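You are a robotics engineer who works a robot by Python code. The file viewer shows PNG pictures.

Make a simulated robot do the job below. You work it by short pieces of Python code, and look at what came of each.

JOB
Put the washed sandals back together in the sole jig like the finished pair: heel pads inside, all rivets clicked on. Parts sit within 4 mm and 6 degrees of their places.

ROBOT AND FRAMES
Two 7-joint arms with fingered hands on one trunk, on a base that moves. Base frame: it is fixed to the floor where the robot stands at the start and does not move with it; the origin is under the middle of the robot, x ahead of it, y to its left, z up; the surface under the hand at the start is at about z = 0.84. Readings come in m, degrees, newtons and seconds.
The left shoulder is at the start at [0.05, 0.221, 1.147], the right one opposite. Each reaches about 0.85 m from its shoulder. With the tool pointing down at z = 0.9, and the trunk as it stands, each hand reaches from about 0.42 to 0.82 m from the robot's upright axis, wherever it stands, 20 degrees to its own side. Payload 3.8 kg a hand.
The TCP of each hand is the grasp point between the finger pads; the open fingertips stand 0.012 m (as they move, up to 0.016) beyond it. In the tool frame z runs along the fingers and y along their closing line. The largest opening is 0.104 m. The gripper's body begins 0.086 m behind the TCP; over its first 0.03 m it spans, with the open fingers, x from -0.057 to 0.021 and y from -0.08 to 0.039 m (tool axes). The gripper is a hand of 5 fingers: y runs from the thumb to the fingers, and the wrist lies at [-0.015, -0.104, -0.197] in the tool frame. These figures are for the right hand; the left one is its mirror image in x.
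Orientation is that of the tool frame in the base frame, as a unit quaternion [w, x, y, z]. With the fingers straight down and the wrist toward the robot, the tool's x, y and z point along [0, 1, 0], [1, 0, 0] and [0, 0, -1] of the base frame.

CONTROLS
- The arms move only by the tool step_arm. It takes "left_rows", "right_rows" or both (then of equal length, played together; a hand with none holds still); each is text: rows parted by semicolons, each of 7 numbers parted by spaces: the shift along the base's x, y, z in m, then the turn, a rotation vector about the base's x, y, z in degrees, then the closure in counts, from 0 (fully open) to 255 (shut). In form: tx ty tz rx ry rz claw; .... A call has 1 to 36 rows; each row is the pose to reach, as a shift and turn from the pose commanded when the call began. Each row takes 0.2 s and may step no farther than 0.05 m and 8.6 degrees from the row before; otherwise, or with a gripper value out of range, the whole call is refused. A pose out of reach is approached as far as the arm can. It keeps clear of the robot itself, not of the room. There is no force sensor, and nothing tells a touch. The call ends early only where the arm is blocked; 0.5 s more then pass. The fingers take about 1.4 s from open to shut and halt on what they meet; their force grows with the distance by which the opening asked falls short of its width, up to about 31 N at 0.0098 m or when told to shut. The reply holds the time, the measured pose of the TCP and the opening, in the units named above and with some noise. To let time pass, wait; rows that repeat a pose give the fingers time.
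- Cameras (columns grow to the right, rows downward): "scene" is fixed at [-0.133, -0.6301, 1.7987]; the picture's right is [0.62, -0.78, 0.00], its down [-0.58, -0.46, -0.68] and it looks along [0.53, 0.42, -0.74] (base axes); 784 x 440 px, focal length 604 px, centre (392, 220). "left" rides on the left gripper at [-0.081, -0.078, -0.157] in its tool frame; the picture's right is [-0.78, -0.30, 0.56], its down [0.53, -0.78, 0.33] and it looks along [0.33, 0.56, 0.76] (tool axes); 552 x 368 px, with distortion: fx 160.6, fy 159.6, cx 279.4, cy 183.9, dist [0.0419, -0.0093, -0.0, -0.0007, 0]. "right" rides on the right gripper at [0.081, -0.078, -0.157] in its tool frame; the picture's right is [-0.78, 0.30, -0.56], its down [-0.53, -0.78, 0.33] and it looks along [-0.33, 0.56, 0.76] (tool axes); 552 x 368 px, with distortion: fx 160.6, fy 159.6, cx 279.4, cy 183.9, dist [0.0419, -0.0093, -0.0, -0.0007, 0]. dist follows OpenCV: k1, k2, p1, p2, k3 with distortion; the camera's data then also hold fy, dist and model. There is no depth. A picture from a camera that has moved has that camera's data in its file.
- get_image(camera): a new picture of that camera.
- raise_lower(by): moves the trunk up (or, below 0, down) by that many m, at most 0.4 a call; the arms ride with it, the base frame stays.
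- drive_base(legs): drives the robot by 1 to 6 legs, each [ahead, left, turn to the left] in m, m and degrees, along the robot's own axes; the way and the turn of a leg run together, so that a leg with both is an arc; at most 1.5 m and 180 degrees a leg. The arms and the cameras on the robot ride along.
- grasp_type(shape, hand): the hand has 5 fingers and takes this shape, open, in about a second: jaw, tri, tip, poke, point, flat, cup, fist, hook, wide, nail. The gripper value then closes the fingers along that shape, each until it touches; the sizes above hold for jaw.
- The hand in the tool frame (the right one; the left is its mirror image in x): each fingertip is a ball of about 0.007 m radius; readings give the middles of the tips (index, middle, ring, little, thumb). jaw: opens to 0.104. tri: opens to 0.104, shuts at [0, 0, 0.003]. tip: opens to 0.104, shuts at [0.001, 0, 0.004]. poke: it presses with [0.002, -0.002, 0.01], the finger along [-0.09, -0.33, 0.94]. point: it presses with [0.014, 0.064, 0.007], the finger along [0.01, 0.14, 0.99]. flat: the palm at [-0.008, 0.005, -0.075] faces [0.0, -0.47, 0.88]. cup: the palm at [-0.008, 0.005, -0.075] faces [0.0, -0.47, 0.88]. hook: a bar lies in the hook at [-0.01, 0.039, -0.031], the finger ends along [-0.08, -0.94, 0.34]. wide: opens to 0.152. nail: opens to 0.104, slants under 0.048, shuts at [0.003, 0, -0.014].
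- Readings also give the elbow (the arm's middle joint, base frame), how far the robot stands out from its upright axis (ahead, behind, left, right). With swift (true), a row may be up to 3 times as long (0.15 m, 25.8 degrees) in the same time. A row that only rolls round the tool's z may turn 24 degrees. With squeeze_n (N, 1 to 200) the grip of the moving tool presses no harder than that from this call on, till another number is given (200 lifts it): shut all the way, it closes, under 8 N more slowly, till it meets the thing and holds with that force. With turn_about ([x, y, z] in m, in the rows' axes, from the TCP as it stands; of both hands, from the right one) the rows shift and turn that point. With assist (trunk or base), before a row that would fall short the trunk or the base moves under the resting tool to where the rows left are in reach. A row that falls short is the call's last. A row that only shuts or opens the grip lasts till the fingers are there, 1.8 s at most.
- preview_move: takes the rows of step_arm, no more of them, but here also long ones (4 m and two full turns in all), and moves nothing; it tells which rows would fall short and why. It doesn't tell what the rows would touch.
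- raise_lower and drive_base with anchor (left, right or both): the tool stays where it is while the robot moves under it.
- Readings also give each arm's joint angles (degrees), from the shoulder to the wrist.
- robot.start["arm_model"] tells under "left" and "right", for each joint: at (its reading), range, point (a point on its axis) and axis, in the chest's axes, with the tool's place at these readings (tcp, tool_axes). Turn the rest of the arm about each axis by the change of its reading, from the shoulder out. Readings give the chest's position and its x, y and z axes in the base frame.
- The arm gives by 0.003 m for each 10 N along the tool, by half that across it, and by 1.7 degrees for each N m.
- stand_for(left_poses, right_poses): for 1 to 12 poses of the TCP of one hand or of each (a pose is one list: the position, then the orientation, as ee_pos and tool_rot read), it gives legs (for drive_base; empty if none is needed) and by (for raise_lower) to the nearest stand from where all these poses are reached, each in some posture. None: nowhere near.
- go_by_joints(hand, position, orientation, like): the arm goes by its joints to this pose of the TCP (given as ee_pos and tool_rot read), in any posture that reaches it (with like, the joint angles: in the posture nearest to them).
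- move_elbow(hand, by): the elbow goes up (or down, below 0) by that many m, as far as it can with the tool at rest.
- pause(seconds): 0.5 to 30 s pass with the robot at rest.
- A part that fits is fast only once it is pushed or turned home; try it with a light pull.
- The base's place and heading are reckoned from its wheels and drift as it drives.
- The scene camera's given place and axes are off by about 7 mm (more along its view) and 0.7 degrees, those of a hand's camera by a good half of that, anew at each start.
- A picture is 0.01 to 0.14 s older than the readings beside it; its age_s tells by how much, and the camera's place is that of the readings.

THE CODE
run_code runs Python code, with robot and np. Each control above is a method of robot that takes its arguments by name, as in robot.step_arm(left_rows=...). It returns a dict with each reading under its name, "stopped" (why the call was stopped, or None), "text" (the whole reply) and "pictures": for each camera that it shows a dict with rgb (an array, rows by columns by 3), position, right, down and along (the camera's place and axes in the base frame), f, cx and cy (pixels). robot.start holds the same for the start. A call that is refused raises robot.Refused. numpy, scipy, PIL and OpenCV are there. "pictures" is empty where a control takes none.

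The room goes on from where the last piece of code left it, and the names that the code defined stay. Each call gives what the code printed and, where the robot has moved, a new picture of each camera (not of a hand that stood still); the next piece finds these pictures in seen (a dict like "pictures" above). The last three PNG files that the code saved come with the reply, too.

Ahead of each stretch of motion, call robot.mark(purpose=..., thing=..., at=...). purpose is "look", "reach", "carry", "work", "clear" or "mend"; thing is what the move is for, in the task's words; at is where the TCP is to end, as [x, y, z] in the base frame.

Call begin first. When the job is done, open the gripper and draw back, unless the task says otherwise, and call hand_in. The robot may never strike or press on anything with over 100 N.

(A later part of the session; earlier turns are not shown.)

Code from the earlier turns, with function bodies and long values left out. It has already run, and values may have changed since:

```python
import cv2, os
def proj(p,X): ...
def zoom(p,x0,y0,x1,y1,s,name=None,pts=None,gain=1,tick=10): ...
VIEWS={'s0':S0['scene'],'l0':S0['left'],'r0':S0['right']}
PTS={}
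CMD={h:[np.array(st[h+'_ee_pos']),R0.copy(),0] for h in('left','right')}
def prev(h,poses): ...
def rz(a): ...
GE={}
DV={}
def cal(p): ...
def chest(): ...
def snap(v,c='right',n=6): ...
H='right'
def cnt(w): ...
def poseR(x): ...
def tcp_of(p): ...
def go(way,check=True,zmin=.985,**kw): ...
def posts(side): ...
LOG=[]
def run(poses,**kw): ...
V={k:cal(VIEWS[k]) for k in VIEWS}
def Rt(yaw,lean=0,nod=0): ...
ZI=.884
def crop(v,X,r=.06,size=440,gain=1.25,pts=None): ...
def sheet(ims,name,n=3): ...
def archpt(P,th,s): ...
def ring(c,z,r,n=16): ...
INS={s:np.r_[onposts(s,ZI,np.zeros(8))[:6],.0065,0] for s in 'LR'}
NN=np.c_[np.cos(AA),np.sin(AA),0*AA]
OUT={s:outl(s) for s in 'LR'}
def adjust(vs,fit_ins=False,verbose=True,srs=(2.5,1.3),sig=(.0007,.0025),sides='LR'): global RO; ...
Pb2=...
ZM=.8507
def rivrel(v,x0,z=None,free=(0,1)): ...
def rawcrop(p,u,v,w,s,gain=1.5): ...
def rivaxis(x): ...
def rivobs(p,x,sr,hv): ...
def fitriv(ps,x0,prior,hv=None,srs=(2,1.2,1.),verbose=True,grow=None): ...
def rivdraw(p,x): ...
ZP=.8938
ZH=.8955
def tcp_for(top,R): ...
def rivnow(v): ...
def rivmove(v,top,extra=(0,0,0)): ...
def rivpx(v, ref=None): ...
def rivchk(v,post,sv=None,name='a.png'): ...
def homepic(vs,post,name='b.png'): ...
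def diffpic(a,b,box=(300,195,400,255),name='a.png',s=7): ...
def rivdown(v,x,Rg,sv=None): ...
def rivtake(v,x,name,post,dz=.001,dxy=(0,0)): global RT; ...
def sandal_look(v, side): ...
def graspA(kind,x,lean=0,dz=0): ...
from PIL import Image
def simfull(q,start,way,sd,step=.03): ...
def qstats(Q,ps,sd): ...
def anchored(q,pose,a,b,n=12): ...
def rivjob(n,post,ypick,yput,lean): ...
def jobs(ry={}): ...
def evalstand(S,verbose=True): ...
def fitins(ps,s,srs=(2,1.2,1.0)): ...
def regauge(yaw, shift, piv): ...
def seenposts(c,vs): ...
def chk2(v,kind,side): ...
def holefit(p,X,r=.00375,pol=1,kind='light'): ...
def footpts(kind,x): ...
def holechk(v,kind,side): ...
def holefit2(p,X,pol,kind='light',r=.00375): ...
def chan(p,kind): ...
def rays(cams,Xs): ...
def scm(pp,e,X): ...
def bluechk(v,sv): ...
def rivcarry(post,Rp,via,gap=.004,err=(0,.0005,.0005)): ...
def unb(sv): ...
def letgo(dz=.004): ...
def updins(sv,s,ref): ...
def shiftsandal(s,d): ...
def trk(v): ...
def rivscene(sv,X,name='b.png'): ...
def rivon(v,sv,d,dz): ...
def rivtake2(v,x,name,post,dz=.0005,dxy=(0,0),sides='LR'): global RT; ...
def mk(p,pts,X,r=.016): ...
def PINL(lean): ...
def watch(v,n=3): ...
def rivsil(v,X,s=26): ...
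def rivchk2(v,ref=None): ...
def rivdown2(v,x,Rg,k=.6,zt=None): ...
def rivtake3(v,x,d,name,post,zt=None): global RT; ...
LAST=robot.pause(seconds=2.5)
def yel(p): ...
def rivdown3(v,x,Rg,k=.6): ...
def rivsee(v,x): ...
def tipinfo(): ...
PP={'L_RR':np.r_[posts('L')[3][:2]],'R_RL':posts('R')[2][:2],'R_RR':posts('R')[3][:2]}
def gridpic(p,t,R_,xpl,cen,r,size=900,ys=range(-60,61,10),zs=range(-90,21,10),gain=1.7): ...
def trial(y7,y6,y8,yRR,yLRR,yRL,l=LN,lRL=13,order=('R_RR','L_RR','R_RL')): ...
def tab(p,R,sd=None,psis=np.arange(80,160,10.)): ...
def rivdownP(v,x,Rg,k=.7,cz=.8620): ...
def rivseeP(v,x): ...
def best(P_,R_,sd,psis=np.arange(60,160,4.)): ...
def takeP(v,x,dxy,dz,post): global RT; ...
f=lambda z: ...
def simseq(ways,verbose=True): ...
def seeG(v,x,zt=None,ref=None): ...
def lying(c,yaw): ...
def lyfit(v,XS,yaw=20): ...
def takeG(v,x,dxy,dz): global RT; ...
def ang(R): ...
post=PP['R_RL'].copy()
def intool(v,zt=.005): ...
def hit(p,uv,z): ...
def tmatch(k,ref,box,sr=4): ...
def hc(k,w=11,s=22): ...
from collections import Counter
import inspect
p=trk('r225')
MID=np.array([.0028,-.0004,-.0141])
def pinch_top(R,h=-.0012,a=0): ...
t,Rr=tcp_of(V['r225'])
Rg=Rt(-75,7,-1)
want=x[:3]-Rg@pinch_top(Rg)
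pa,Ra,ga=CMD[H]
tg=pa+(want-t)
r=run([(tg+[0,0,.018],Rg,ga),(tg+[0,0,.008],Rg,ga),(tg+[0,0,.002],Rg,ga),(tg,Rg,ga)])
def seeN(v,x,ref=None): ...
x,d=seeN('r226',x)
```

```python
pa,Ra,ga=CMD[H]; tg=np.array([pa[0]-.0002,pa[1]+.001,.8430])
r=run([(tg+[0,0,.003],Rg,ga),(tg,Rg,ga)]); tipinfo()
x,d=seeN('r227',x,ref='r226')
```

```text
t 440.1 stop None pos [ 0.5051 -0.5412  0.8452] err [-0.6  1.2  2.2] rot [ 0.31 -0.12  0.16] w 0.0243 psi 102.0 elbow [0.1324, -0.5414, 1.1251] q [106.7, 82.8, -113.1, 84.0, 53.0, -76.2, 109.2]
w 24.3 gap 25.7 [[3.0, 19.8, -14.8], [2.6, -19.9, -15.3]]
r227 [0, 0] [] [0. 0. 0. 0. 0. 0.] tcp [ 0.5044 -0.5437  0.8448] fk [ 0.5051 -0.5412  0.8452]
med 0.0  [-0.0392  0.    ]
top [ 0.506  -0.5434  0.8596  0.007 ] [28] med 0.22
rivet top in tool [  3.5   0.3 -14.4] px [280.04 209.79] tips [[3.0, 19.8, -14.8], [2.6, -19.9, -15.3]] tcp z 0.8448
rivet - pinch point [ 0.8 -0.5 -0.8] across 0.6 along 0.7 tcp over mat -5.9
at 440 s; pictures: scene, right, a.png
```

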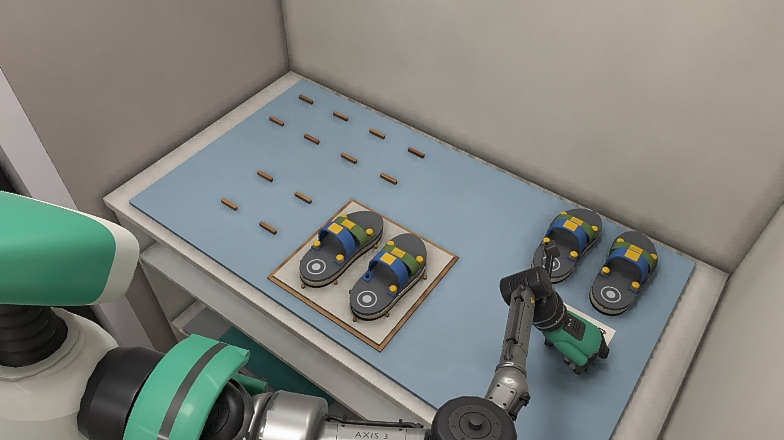

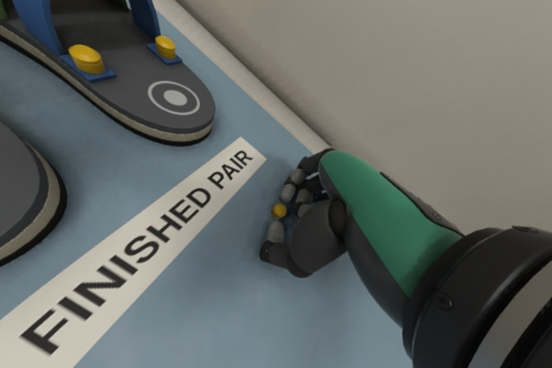

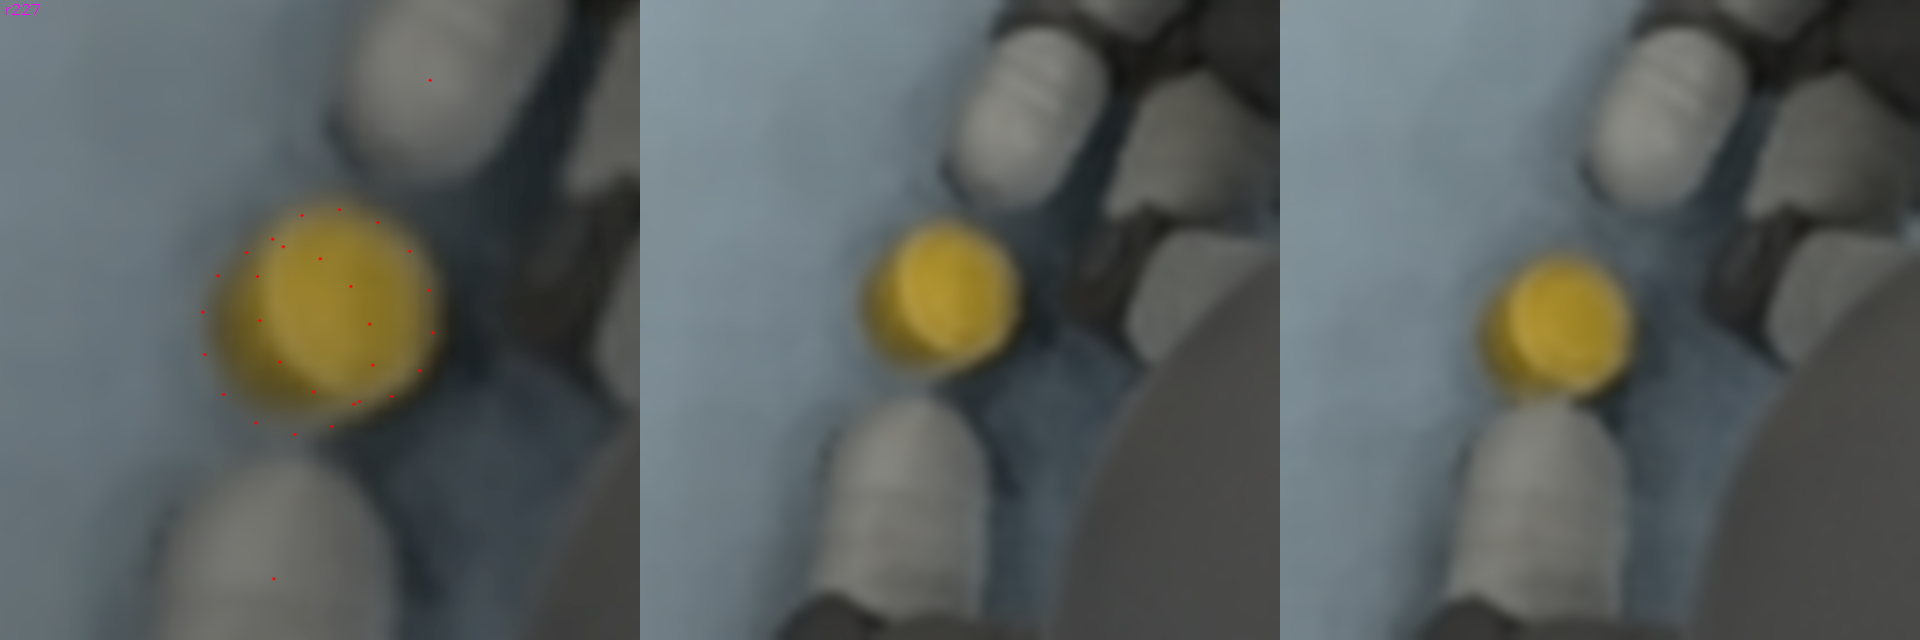

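```python
pa,Ra,ga=CMD[H]; tg=pa+[.0004,0,-.001]
r=run([(tg,Rg,ga),(tg,Rg,255)],squeeze_n=5); tipinfo()
x,d=seeN('r228',x,ref='r227')
```

```text
t 441.2 stop None pos [ 0.5063 -0.5431  0.8451] err [ 0.2 -0.7  3.1] rot [ 0.3  -0.    0.16] w 0.0105 psi 102.1 elbow [0.1378, -0.5379, 1.1254] q [106.5, 82.5, -113.0, 83.5, 53.1, -75.9, 109.1]
w 10.5 gap 13.0 [[3.0, 11.4, -13.6], [1.5, -15.5, -14.6]]
r228 [0, 0] [] [0. 0. 0. 0. 0. 0.] tcp [ 0.5052 -0.5433  0.8448] fk [ 0.5063 -0.5431  0.8451]
med 0.0  [-0.0392  0.    ]
top [ 0.5056 -0.5413  0.8596  0.007 ] [21] med 0.1
rivet top in tool [  2.6  -1.6 -14.7] px [280.26 211.71] tips [[3.0, 11.4, -13.6], [1.5, -15.5, -14.6]] tcp z 0.8448
rivet - pinch point [-0.5  1.1 -0.7] across -0.2 along -1.2 tcp over mat -5.9
at 441 s; pictures: scene, right, a.png
```

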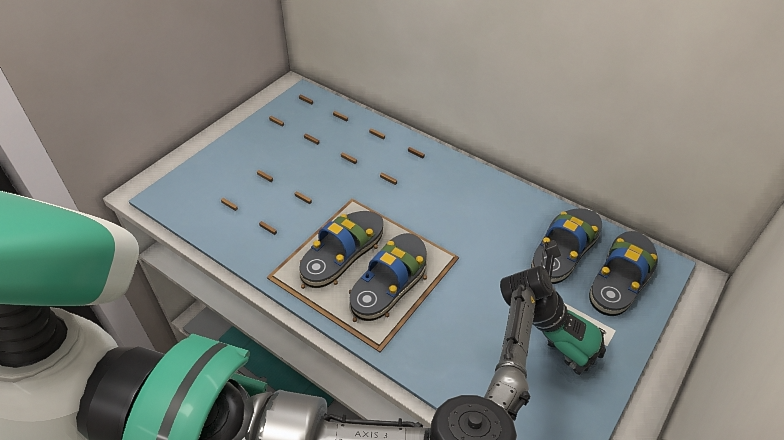

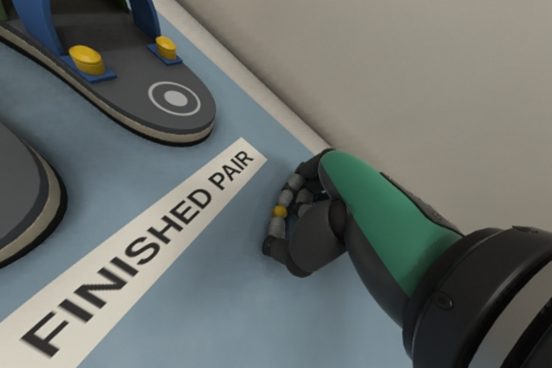

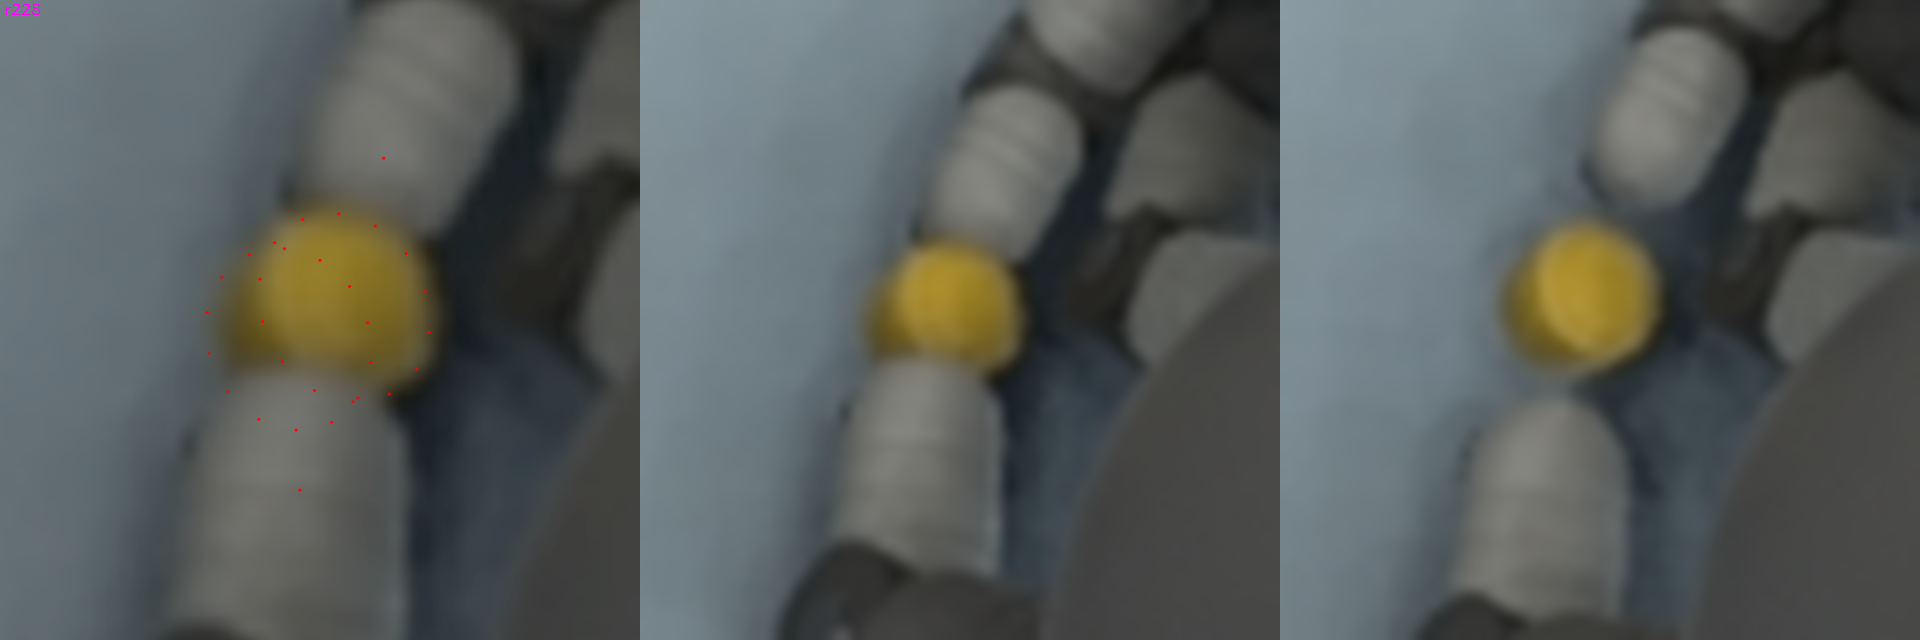

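```python
t,Rr=tcp_of(V['r228']); RT=(x[:3]-t)@Rr
robot.mark(purpose='carry',thing='rivet',at=[.379,-.171,.895])
pa,Ra,_=CMD[H]; r=run([(pa+[0,0,.004],Ra,255),(pa+[0,0,.010],Ra,255)]); tipinfo()
snap('r228u',n=12); p=trk('r228u'); t,Rr=tcp_of(p); X=t+Rr@RT; x1=rivrel('r228u',X,X[2])
def rivpx(v,ref=None):
    f=V[v]['f32'][200:224,268:292]; y=np.clip(((f[...,0]+f[...,1])/2-f[...,2])/(f.sum(2)+30)*255-38,0,25); G=np.mgrid[200:224,268:292]
    return np.array([(y*G[1]).sum()/y.sum(),(y*G[0]).sum()/y.sum(),y.sum()/25]).round(2)
def hc(k,w=14,s=18):
    f=V[k]['f32'][212-w:212+w,280-w:280+w]; f=f/np.percentile(f[...,0],98)
    a=cv2.resize(f.astype(np.float32),None,fx=s,fy=s,interpolation=cv2.INTER_LANCZOS4); a=np.clip((a-.25)/.8,0,1)*255
    a=a.astype(np.uint8).copy(); cv2.putText(a,k,(4,16),0,.6,(255,0,255),1); return a
print(rivpx('r228'),rivpx('r228u'))
sheet([hc(k) for k in ['r227','r228','r228u']],'a.png',3)
```

```text
t 442.0 stop None pos [ 0.5061 -0.5428  0.8542] err [ 0.  -0.4  2.2] rot [ 0.3  -0.    0.16] w 0.0088 psi 101.0 elbow [0.132, -0.5385, 1.1249] q [107.1, 82.8, -112.1, 83.9, 53.2, -77.2, 108.3]
w 8.8 gap 11.2 [[3.0, 11.4, -13.6], [2.7, -13.8, -15.1]]
r228u [0, 0] [] [0. 0. 0. 0. 0. 0.] tcp [ 0.5059 -0.5435  0.8534] fk [ 0.5061 -0.5428  0.8542]
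med 0.0  [-0.0392  0.    ]
top [ 0.5067 -0.5416  0.8683  0.007 ] [18] med 0.2
rivet top in tool [  3.1  -1.5 -14.6] px [279.9  211.42] tips [[3.0, 11.4, -13.6], [2.7, -13.8, -15.1]] tcp z 0.8534
[279.33 211.04 115.7 ] [279.25 210.26 102.03]
at 442 s; pictures: scene, right, a.png
```

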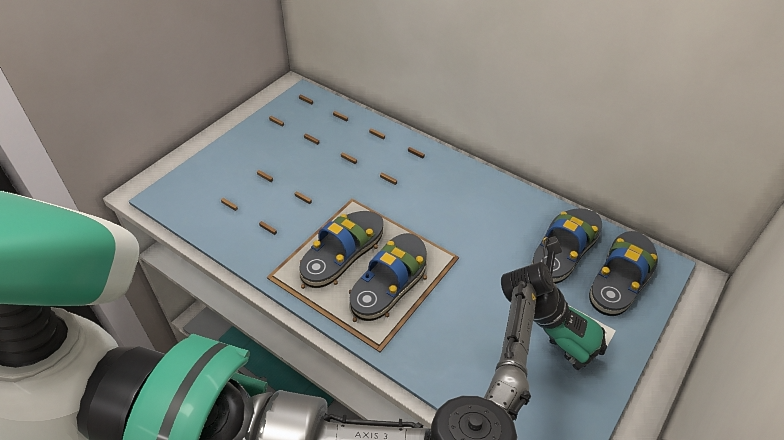

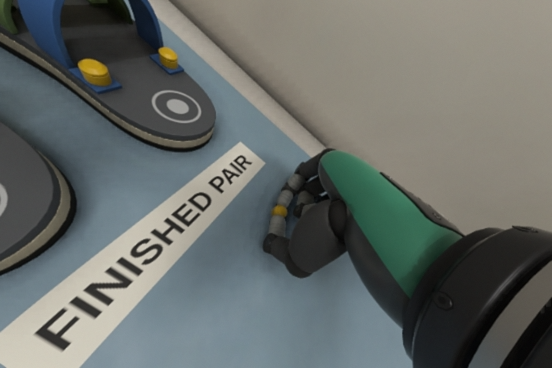

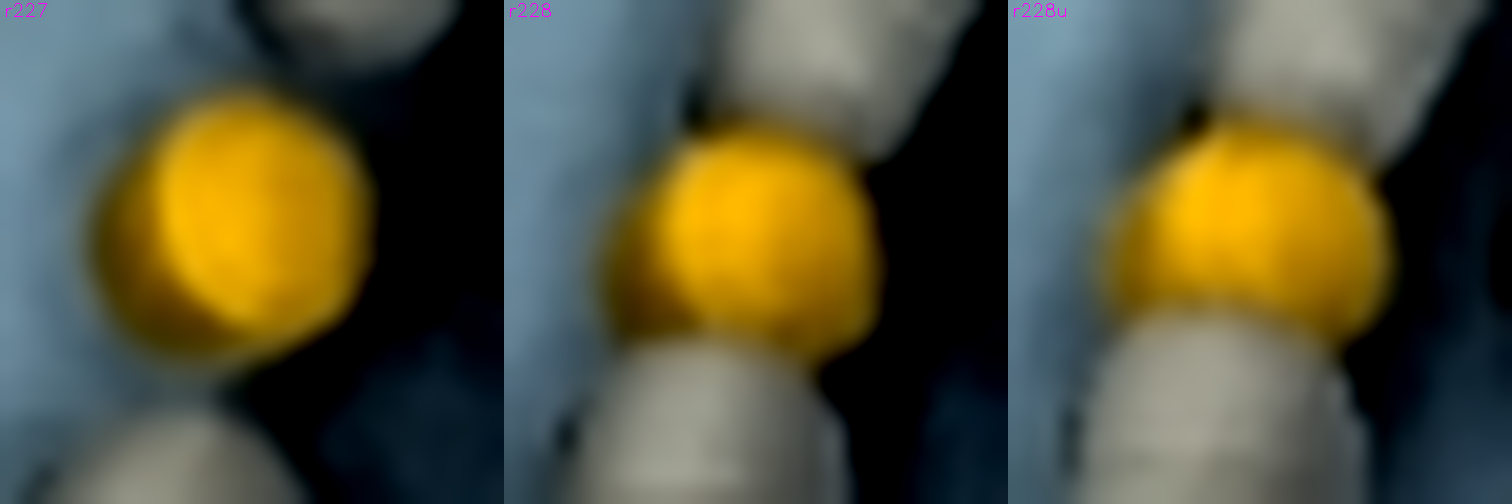

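```python
p=V['r228u']; t,Rr=tcp_of(p)
def rect(p,xpl,tilt=0.09,y0=-.075,y1=.075,z0=-.11,z1=.01,res=.00016):
    t,Rr=tcp_of(p); ys=np.arange(y0,y1,res); zs=np.arange(z0,z1,res); Y,Z=np.meshgrid(ys,zs)
    P=np.stack([xpl-tilt*(Z+.014)*(Y>0),Y,Z],-1).reshape(-1,3)@Rr.T+t; U=proj(p,P).reshape(*Y.shape,2).astype(np.float32)
    im=cv2.remap(p['f32'].astype(np.float32),U[...,0],U[...,1],cv2.INTER_CUBIC); im=np.clip(255*(np.clip(im,0,255)/255*1.4)**(1/1.5),0,255).astype(np.uint8)
    for y in range(-70,71,10):
        c=int((y/1e3-y0)/res); cv2.line(im,(c,0),(c,im.shape[0]),(255,0,255),1); cv2.putText(im,str(y),(c+2,12),0,.4,(255,0,0),1)
    for z in range(-110,11,10):
        c=int((z/1e3-z0)/res); cv2.line(im,(0,c),(im.shape[1],c),(255,0,255),1); cv2.putText(im,str(z),(2,c-2),0,.4,(255,0,0),1)
    return im
Image.fromarray(rect(p,.003)).save('a.png')
snap('s140','scene',n=8); V['s140']=cal(VIEWS['s140']); zoom(V['s140'],520,290,640,390,8,'b.png',gain=1.5)
```

```text
at 442 s; pictures: a.png, b.png
```

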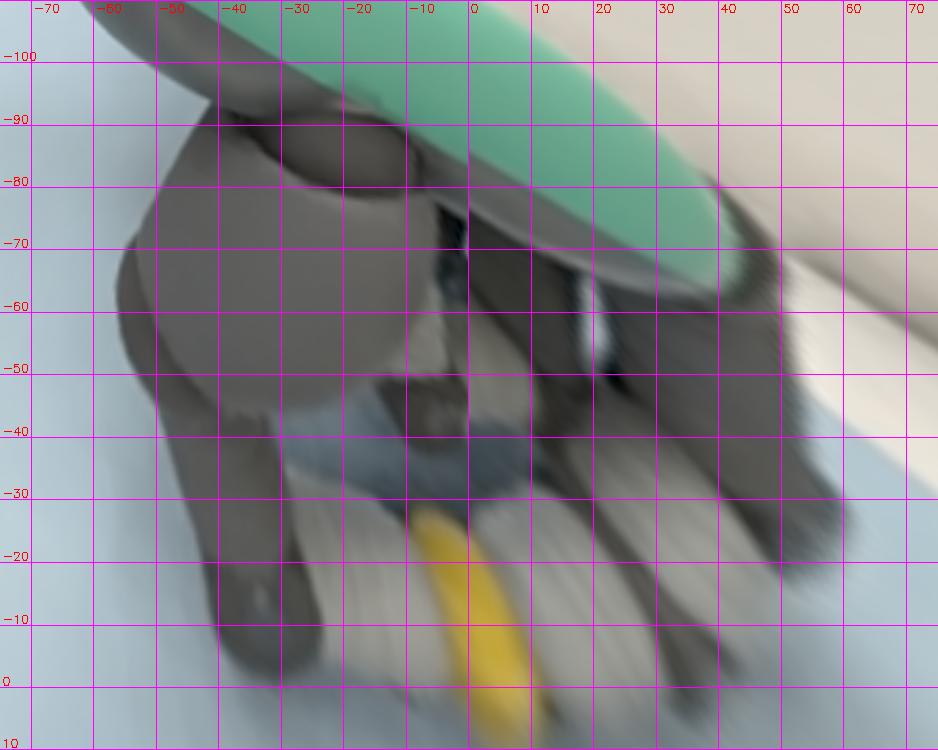

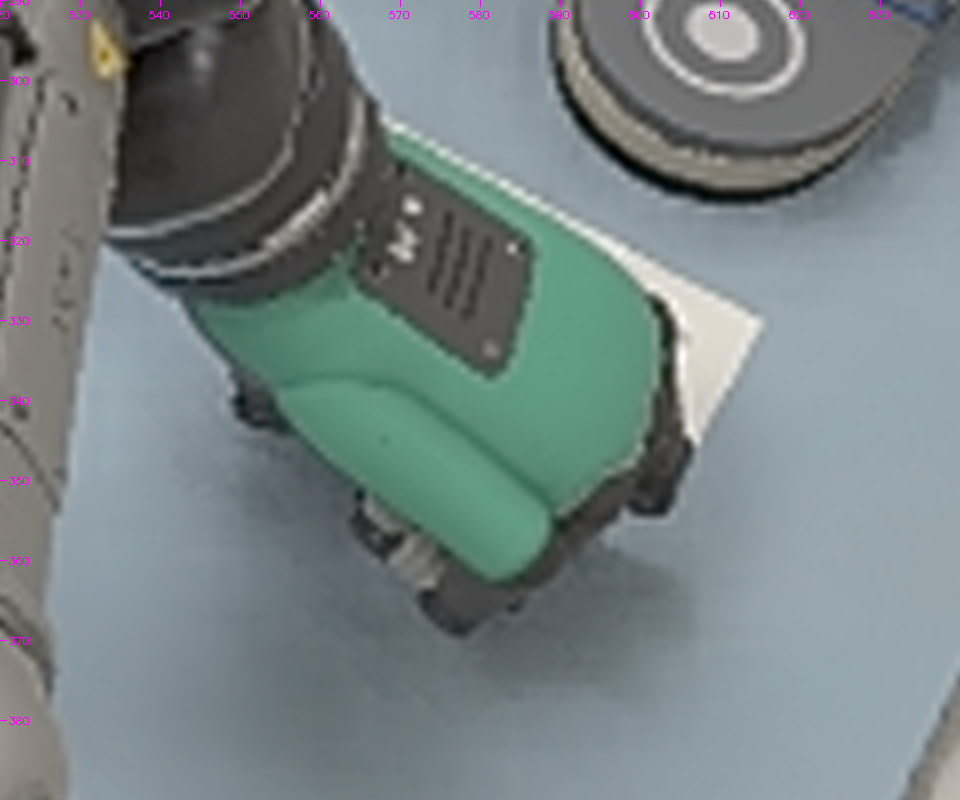

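```python
g=GE[H]['rng']; RT=np.array([.0029,-.0015,-.0146])
def clr(yaw,lean,nod,up):
    R=Rt(yaw,lean,nod); top=np.r_[post,ZH+up]; t=top-R@RT
    J=np.array([[3,11.4,-14,7.5],[4,27,-19,8.5],[6,44,-36,9],[12,30,-72,10]])*1e-3
    S=np.vstack([J[i]+(J[i+1]-J[i])*s for i in range(3) for s in np.linspace(0,1,12)]); C=S[:,:3]@R.T+t
    xs=np.r_[(PP['R_RL']+PP['R_RR'])/2,ZI]; Rs=rz(.06); th=np.linspace(0,np.pi,90)
    A=np.array([[xx,*archpt(Pb2,a,s)] for a in th for s in(-1,1) for xx in (.0131,.018,.025)])@Rs.T+xs
    return (np.linalg.norm(C[:,None]-A[None],axis=2)-S[:,3:]).min()*1e3
sd=chest(); q0=np.array(LAST['right_joint angles'])
for yaw,lean,nod in [(-75,12,-1),(-75,16,-1),(-80,10,-1),(-80,14,-1),(-80,18,-1),(-83,12,-1),(-85,10,-1),(-78,15,-1),(-80,14,-5),(-80,14,3)]:
    Rp=Rt(yaw,lean,nod); pw=tcp_for([*post,ZP+.013],Rp)
    way=[([.358,-.335,.853],Rt(yaw,9,-1)),([.361,-.305,.886],Rp),([.364,-.262,.898],Rp),([.367,-.19,.898],Rp),(pw,Rp),(pw-[0,0,.017],Rp)]
    Q,ps=simfull(q0,CMD[H],way,sd); m=np.minimum(Q-g[:,0],g[:,1]-Q).min(0)
    print(yaw,lean,nod,pw.round(4),'clear',[round(clr(yaw,lean,nod,u),1) for u in(.016,.011,.005,0)],'margins',m.round(1),Q[-1].round(0))
Rp=Rt(-80,14,-1); pw=tcp_for([*post,ZH],Rp); print(tab(pw,Rp)[0]); print([a[1].round(0).tolist() for a in tab(pw,Rp)[1]])
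```

```text
-75 12 -1 [ 0.38   -0.171   0.8919] clear [np.float64(-3.1), np.float64(-3.3), np.float64(-2.7), np.float64(-2.1)] margins [61.5 60.4 34.2 15.6 97.5  3.1  8.9] [ 104.   47. -106.  112.   66. -110.  163.]
-75 16 -1 [ 0.381  -0.1708  0.892 ] clear [np.float64(-1.8), np.float64(-1.8), np.float64(-0.7), np.float64(0.2)] margins [ 61.8  60.4  34.2  13.  100.8   3.5   5.7] [ 104.   48. -107.  115.   62. -109.  166.]
-80 10 -1 [ 0.3794 -0.1712  0.8919] clear [np.float64(-0.1), np.float64(-0.2), np.float64(0.0), np.float64(0.2)] margins [61.7 61.2 34.5 18.8 93.3  1.3  6.6] [ 104.   45. -105.  108.   70. -112.  165.]
-80 14 -1 [ 0.3804 -0.171   0.892 ] clear [np.float64(1.3), np.float64(1.3), np.float64(2.0), np.float64(2.6)] margins [62.  61.2 34.5 16.4 96.4  1.7  3.4] [ 103.   46. -106.  111.   67. -111.  169.]
-80 18 -1 [ 0.3814 -0.1708  0.892 ] clear [np.float64(2.6), np.float64(2.8), np.float64(3.8), np.float64(4.7)] margins [62.4 61.2 34.5 13.8 99.6  1.9  0.2] [ 103.   47. -106.  113.   63. -111.  172.]
-83 12 -1 [ 0.3798 -0.1711  0.8919] clear [np.float64(2.9), np.float64(2.9), np.float64(3.2), np.float64(3.5)] margins [62.  61.7 34.6 19.  93.1  0.6  2.7] [ 103.   45. -105.  108.   70. -112.  169.]
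-85 10 -1 [ 0.3792 -0.1712  0.8919] clear [np.float64(3.7), np.float64(3.7), np.float64(3.7), np.float64(3.6)] margins [62.1 62.  34.7 20.9 90.6 -0.   2.8] [ 103.   44. -105.  106.   73. -113.  169.]
-78 15 -1 [ 0.3807 -0.1709  0.892 ] clear [np.float64(0.2), np.float64(0.1), np.float64(1.0), np.float64(1.7)] margins [61.9 60.9 34.4 14.9 98.3  2.4  4.1] [ 103.   47. -106.  112.   65. -110.  168.]
-80 14 -5 [ 0.3806 -0.172   0.8921] clear [np.float64(1.5), np.float64(1.5), np.float64(1.9), np.float64(2.6)] margins [62.6 61.2 34.5 17.  97.5 -1.7  3.4] [ 103.   44. -106.  109.   66. -114.  169.]
-80 14 3 [ 0.3802 -0.17    0.8919] clear [np.float64(1.2), np.float64(1.4), np.float64(2.0), np.float64(2.5)] margins [61.3 61.2 34.5 15.9 95.2  5.1  3.6] [ 104.   48. -106.  112.   68. -108.  168.]
[(100, 3, 'j7', [0.25, -0.39, 1.14]), (110, 0, 'j7', [0.25, -0.38, 1.18]), (110, 0, 'j7', [0.25, -0.38, 1.18])]
[[105.0, 46.0, -107.0, 111.0, 68.0, -111.0, 169.0], [116.0, 43.0, -120.0, 111.0, 75.0, -103.0, 171.0], [-64.0, 137.0, 60.0, 111.0, 75.0, -103.0, 171.0]]
at 442 s; pictures: none, as the robot has not moved
```

```python
AX=tcp_of(V['r228'])[1].T@np.array([0,0,-1.])   # rivet axis (top to mouth) in the tool
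def tcp_mouth(pt,R): return np.array(pt)-R@(RT+.009*AX)
for yaw,lean,nod in [(-83,11,2),(-83,11,1),(-82,12,1.5)]:
    Rp=Rt(yaw,lean,nod); pw=tcp_mouth([*post,ZP+.004],Rp)
    way=[([.358,-.335,.853],Rt(yaw,9,0)),([.359,-.305,.886],Rp),([.361,-.262,.898],Rp),([.364,-.19,.898],Rp),(pw,Rp),(pw-[0,0,.019],Rp)]
    Q,ps=simfull(q0,CMD[H],way,sd); m=np.minimum(Q-g[:,0],g[:,1]-Q).min(0)
    print(yaw,lean,nod,pw.round(4),'clear',[round(clr(yaw,lean,nod,u),1) for u in(.016,.011,.005,0)],'margins',m.round(1),Q[-1].round(0))
    print(prev(H,way)[:600])
```

```text
-83 11 2 [ 0.3789 -0.1709  0.8918] clear [np.float64(2.5), np.float64(2.6), np.float64(2.7), np.float64(2.8)] margins [61.4 61.6 34.8 18.9 91.4  3.   3.5] [ 104.   47. -105.  109.   71. -110.  169.]
every row is in reach
right fingertips at the last pose, as now bent (base frame): [[0.379, -0.183, 0.887], [0.358, -0.172, 0.925], [0.341, -0.171, 0.93], [0.329, -0.172, 0.933], [0.376, -0.158, 0.89]]
-83 11 1 [ 0.3789 -0.171   0.8919] clear [np.float64(2.5), np.float64(2.6), np.float64(2.8), np.float64(2.8)] margins [61.6 61.6 34.8 19.  91.6  2.1  3.4] [ 104.   46. -105.  108.   71. -110.  169.]
every row is in reach
right fingertips at the last pose, as now bent (base frame): [[0.379, -0.183, 0.887], [0.358, -0.171, 0.926], [0.341, -0.17, 0.93], [0.329, -0.171, 0.933], [0.376, -0.158, 0.89]]
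-82 12 1.5 [ 0.379  -0.1709  0.8918] clear [np.float64(2.1), np.float64(2.2), np.float64(2.5), np.float64(2.7)] margins [61.5 61.4 34.7 17.9 92.8  2.9  3.4] [ 104.   47. -106.  110.   70. -110.  169.]
every row is in reach
right fingertips at the last pose, as now bent (base frame): [[0.38, -0.183, 0.887], [0.357, -0.172, 0.925], [0.34, -0.171, 0.93], [0.328, -0.172, 0.932], [0.376, -0.158, 0.89]]
at 442 s; pictures: scene
```

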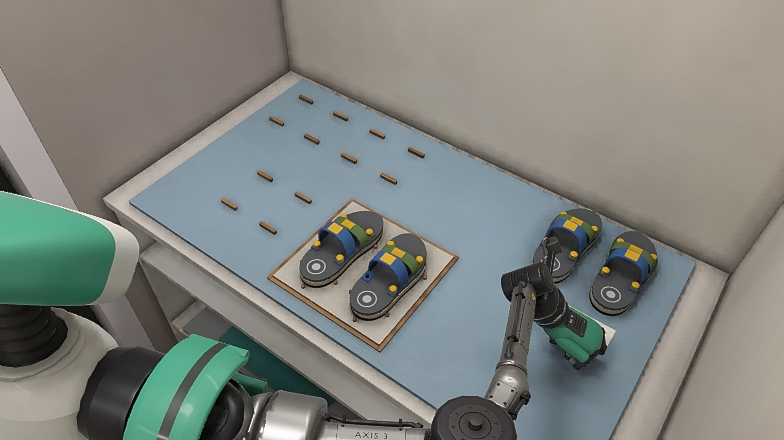

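```python
Rp=Rt(-83,11,1.5); pw=tcp_mouth([*post,ZP+.004],Rp)
robot.mark(purpose='carry',thing='rivet',at=np.round(pw,3).tolist())
r=go([([.49,-.522,.854],Rg,255),([.37,-.358,.854],Rt(-81,9,.5),255)],vmax=.03); tipinfo()
snap('r229',n=12); p=trk('r229'); print(rivpx('r228u'),rivpx('r229'))
t,Rr=tcp_of(p); X=t+Rr@RT; rivrel('r229',X,X[2])
sheet([hc(k) for k in ['r228','r228u','r229']],'a.png',3)
```

```text
t 444.3 stop None pos [ 0.3692 -0.357   0.8553] err [-0.8  1.   1.3] rot [0.28 0.01 0.15] w 0.0087 psi 97.0 elbow [0.1364, -0.5356, 1.1258] q [106.8, 81.6, -112.4, 123.5, 55.3, -102.5, 147.5]
w 8.7 gap 11.2 [[3.0, 11.4, -13.6], [2.7, -13.8, -15.1]]
r229 [0, 0] [] [0. 0. 0. 0. 0. 0.] tcp [ 0.3668 -0.3568  0.8537] fk [ 0.3692 -0.357   0.8553]
med 0.0  [-0.0392  0.    ]
[279.25 210.26 102.03] [279.25 210.17  98.58]
top [ 0.3673 -0.3559  0.8686  0.007 ] [20] med 0.14
rivet top in tool [  2.9  -1.  -14.6] px [280.19 211.12] tips [[3.0, 11.4, -13.6], [2.7, -13.8, -15.1]] tcp z 0.8537
at 444 s; pictures: scene, right, a.png
```

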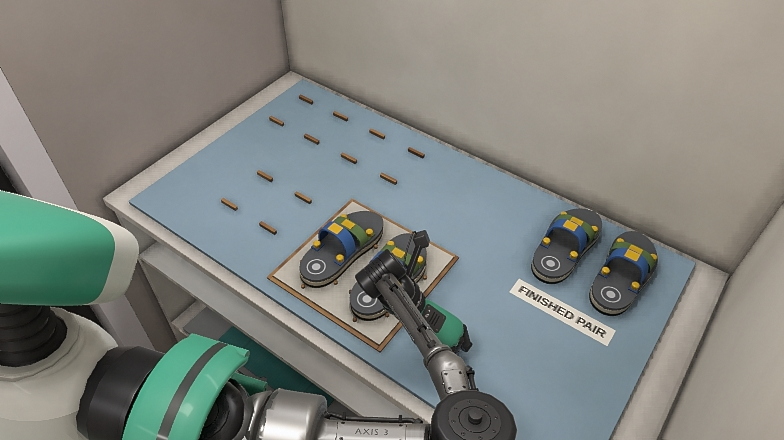

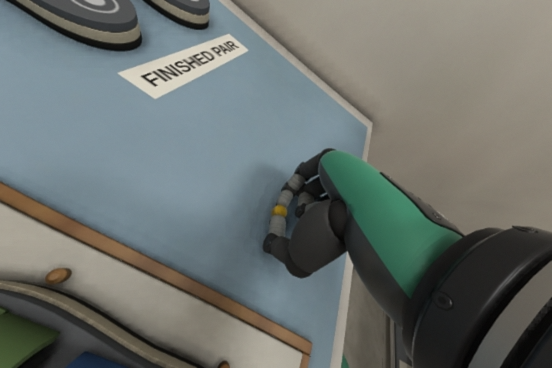

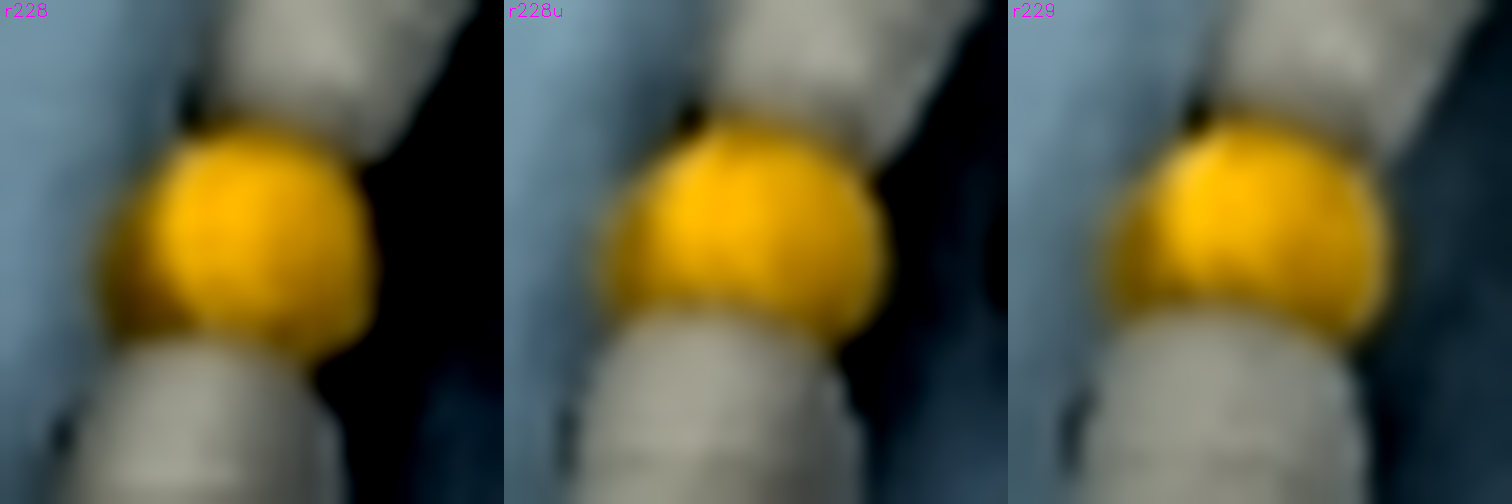

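```python
pw=tcp_mouth([*post,ZP+.005],Rp)-[-.0012,.0012,.0006]
r=go([([.361,-.32,.884],Rp,255),([.360,-.275,.898],Rp,255),([.363,-.195,.898],Rp,255),(pw+[-.004,-.002,.003],Rp,255),(pw,Rp,255)],vmax=.025); tipinfo()
def rivchk3(v,ref=None):
    snap(v,n=12); DV.pop(v,None); adjust([v],verbose=True,srs=(3,1.5,1.2)); p=V[v]; t,Rr=tcp_of(p); X=t+Rr@RT; M=X+Rr@AX*.009
    print(v,'top - home',((X-np.r_[post[:2],ZH])*1e3).round(1),'mouth - post top',((M-np.r_[post[:2],ZP])*1e3).round(1),'px',rivpx(v),'w',LAST['right_grip_width'])
    U=proj(p,np.vstack([X+NN*.007,M+NN*.007]))[::2]
    ims=[crop(p,X-[0,0,.008],r=.026,size=600,gain=1.8,pts=np.vstack([U,proj(p,ring(post,ZI+.002,.0027,8)),proj(p,ring(post,ZP,.0027,8))])),rawcrop(p,278,214,25,12,1.8)]
    if ref: ims.append(rawcrop(V[ref],278,214,25,12,1.8))
    sheet(ims,'a.png',len(ims)); return X,M
X,M=rivchk3('r230')
```

```text
t 446.7 stop None pos [ 0.3807 -0.1739  0.8936] err [ 0.6 -1.8  1.3] rot [ 0.1  -0.13  0.41] w 0.0087 psi 100.3 elbow [0.2437, -0.3993, 1.1522] q [107.7, 47.0, -106.5, 109.8, 73.5, -110.5, 167.6]
w 8.7 gap 11.2 [[3.0, 11.4, -13.6], [2.7, -13.8, -15.1]]
r230 [141, 33] ['pL_RR'] [-3.6  2.1 -4.   6.7 18.3 12.9] tcp [ 0.3794 -0.171   0.8951] fk [ 0.3807 -0.1739  0.8936]
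med 0.15  [-0.0392  0.    ]
r230 top - home [-0.  -0.3 14.5] mouth - post top [ 0.5 -0.   7.2] px [279.5  210.03 116.12] w 0.0087
at 447 s; pictures: scene, right, a.png
```

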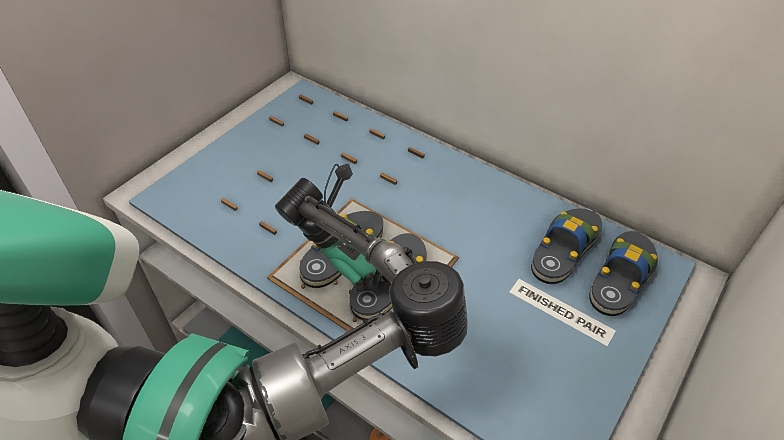

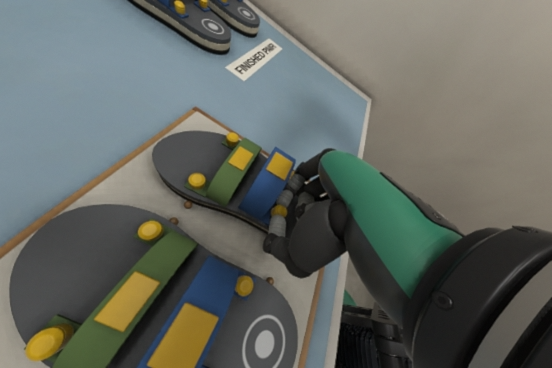

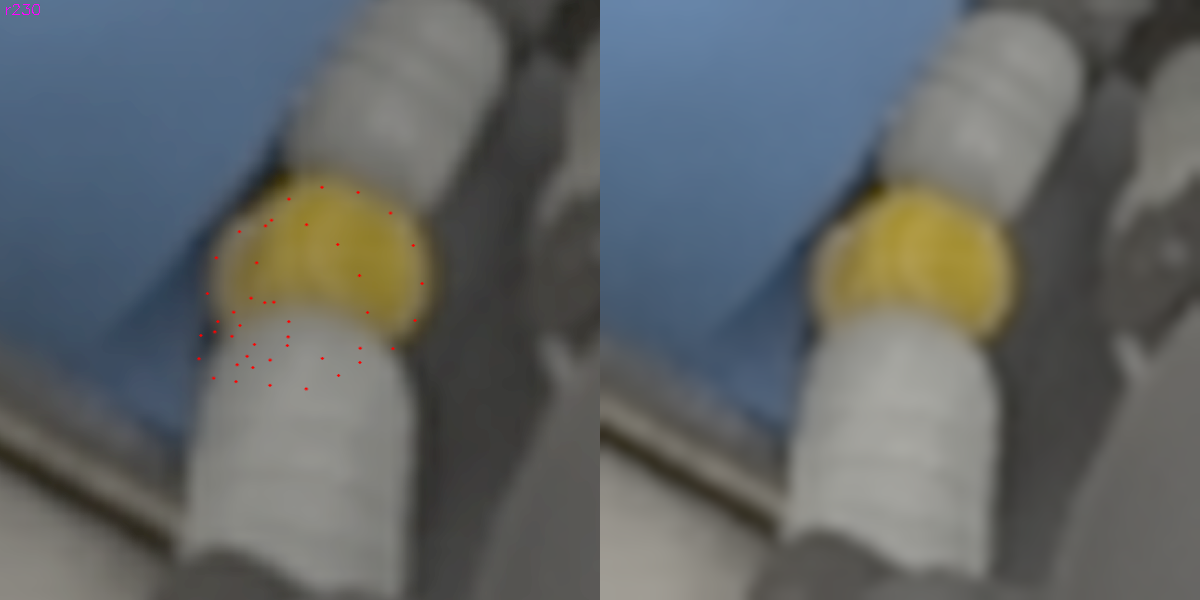

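```python
dL=updins('s138','L','s130'); dR=updins('s138','R','s130')
print(fitins([V['s138']],'L')[0].round(4),INS['L'].round(4)); print(fitins([V['s138']],'R')[0].round(4),INS['R'].round(4))
for sides in ['R','L']:
    DV.pop('r230',None); adjust(['r230'],verbose=True,srs=(3,1.5,1.2),sides=sides); t,Rr=tcp_of(V['r230']); M=t+Rr@(RT+.009*AX); print(sides,((M-np.r_[post[:2],ZP])*1e3).round(1))
```

```text
L shift [ 0.15 -1.38] 0.77
R shift [0. 0.] 0.02
[ 0.3771 -0.0747  0.8842  0.0361  0.      0.      0.0065  0.    ] [ 0.3763 -0.0736  0.8842  0.0245  0.      0.      0.0065  0.    ]
[ 0.3812 -0.1979  0.8845  0.0696  0.      0.      0.0065  0.    ] [ 0.3806 -0.1975  0.8845  0.0595  0.      0.      0.0065  0.    ]
r230 [33] [] [-1.  -0.8 -0.3  0.8 -4.6  1.2] tcp [ 0.3808 -0.1738  0.8926] fk [ 0.3807 -0.1739  0.8936]
med 0.117  [-0.0392  0.    ]
R [ 1.9 -2.9  4.7]
r230 [136] ['pL_RR', 'pR_FL'] [-2.2  1.  -2.4 -3.2 10.5 15.2] tcp [ 0.3789 -0.1712  0.8937] fk [ 0.3807 -0.1739  0.8936]
med 0.096  [-0.0392  0.    ]
L [ 0.  -0.3  5.9]
at 447 s; pictures: none, as the robot has not moved
```

```python
shiftsandal('L',dL)
for sides in ['L','LR']:
    DV.pop('r230',None); adjust(['r230'],verbose=True,srs=(3,1.5,1.2),sides=sides); t,Rr=tcp_of(V['r230']); M=t+Rr@(RT+.009*AX); print(sides,((M-np.r_[post[:2],ZP])*1e3).round(1))
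print({k:np.round(v,4).tolist() for k,v in PTS.items() if k.startswith('p')}); print(np.round(posts('R'),4))
p=V['r230']
xs=np.r_[(PP['R_RL']+PP['R_RR'])/2,ZI,0,0,0]; l=PP['R_RL']-PP['R_RR']; xs[3]=np.arctan2(-l[0],l[1]); print(xs)
th=np.linspace(0,np.pi,50)
A=np.array([[xx,*archpt(Pb2,a,1)] for a in th for xx in (.0131,.0381)])@poseR(xs).T+xs[:3]
O=np.c_[OUT['R'],0*OUT['R'][:,0]]@poseR(INS['R']).T+INS['R'][:3]
U=proj(p,np.vstack([A,footpts('b',xs),O]))
zoom(p,145,115,325,265,8,'a.png',pts=U,gain=1.7)
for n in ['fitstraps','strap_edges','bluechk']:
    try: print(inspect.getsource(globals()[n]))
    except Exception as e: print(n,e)
```

```text
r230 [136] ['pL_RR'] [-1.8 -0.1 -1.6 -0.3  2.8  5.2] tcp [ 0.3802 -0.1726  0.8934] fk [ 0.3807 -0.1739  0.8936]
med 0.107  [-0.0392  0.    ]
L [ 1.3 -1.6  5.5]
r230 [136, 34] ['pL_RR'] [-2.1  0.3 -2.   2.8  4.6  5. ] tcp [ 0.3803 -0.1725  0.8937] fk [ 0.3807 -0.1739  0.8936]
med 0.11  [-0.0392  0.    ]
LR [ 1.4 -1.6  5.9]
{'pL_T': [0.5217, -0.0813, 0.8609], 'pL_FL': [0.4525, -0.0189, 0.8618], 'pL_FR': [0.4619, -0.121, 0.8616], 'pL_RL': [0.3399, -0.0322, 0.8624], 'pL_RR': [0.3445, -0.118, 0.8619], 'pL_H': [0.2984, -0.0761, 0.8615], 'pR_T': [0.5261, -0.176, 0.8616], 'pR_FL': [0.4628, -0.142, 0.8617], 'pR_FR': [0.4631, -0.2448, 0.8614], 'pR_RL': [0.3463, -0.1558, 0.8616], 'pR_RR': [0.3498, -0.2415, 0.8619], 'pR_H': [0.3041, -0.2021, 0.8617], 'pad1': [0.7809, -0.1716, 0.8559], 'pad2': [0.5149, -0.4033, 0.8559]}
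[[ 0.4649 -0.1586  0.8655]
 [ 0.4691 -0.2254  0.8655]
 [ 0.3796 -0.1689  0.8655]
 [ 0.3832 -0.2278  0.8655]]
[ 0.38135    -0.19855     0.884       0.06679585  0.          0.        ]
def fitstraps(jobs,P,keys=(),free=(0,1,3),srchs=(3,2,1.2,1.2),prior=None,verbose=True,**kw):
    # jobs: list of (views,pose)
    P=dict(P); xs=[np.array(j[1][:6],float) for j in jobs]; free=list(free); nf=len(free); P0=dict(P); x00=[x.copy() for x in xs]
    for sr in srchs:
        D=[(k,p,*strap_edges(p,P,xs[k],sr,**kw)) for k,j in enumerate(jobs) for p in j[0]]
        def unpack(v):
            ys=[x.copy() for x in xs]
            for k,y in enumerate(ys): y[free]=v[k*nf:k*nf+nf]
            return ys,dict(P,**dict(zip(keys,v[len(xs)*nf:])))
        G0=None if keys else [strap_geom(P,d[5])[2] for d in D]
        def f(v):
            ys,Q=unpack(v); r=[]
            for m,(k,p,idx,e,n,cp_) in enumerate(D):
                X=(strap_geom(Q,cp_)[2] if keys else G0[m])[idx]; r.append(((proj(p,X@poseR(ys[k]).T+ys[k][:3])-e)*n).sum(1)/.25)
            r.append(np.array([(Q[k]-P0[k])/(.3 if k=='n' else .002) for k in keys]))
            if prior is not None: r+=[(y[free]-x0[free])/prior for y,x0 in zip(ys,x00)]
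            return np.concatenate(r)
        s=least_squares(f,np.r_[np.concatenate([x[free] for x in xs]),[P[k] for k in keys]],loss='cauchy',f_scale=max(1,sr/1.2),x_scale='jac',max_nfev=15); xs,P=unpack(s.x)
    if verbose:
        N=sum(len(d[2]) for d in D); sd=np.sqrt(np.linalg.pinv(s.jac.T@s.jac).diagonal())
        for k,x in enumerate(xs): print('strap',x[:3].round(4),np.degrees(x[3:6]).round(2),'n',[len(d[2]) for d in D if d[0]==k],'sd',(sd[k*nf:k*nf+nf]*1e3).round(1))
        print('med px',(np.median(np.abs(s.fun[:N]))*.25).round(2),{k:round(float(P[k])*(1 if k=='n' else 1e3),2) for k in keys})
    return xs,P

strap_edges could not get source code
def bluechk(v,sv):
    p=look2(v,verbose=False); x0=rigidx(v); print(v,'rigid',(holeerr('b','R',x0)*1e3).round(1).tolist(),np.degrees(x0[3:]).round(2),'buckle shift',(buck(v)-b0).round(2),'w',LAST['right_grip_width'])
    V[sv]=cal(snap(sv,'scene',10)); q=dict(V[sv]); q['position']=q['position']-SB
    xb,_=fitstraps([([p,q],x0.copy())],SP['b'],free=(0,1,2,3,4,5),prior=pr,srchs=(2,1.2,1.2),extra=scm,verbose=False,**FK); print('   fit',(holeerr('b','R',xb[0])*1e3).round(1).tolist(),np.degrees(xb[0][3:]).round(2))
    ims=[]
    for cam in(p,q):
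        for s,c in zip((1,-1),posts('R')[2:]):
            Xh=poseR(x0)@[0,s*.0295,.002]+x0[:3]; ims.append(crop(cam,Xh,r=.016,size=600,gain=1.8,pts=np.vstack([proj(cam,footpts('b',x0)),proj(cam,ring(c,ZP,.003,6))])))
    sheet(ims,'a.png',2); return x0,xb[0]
at 447 s; pictures: a.png
```

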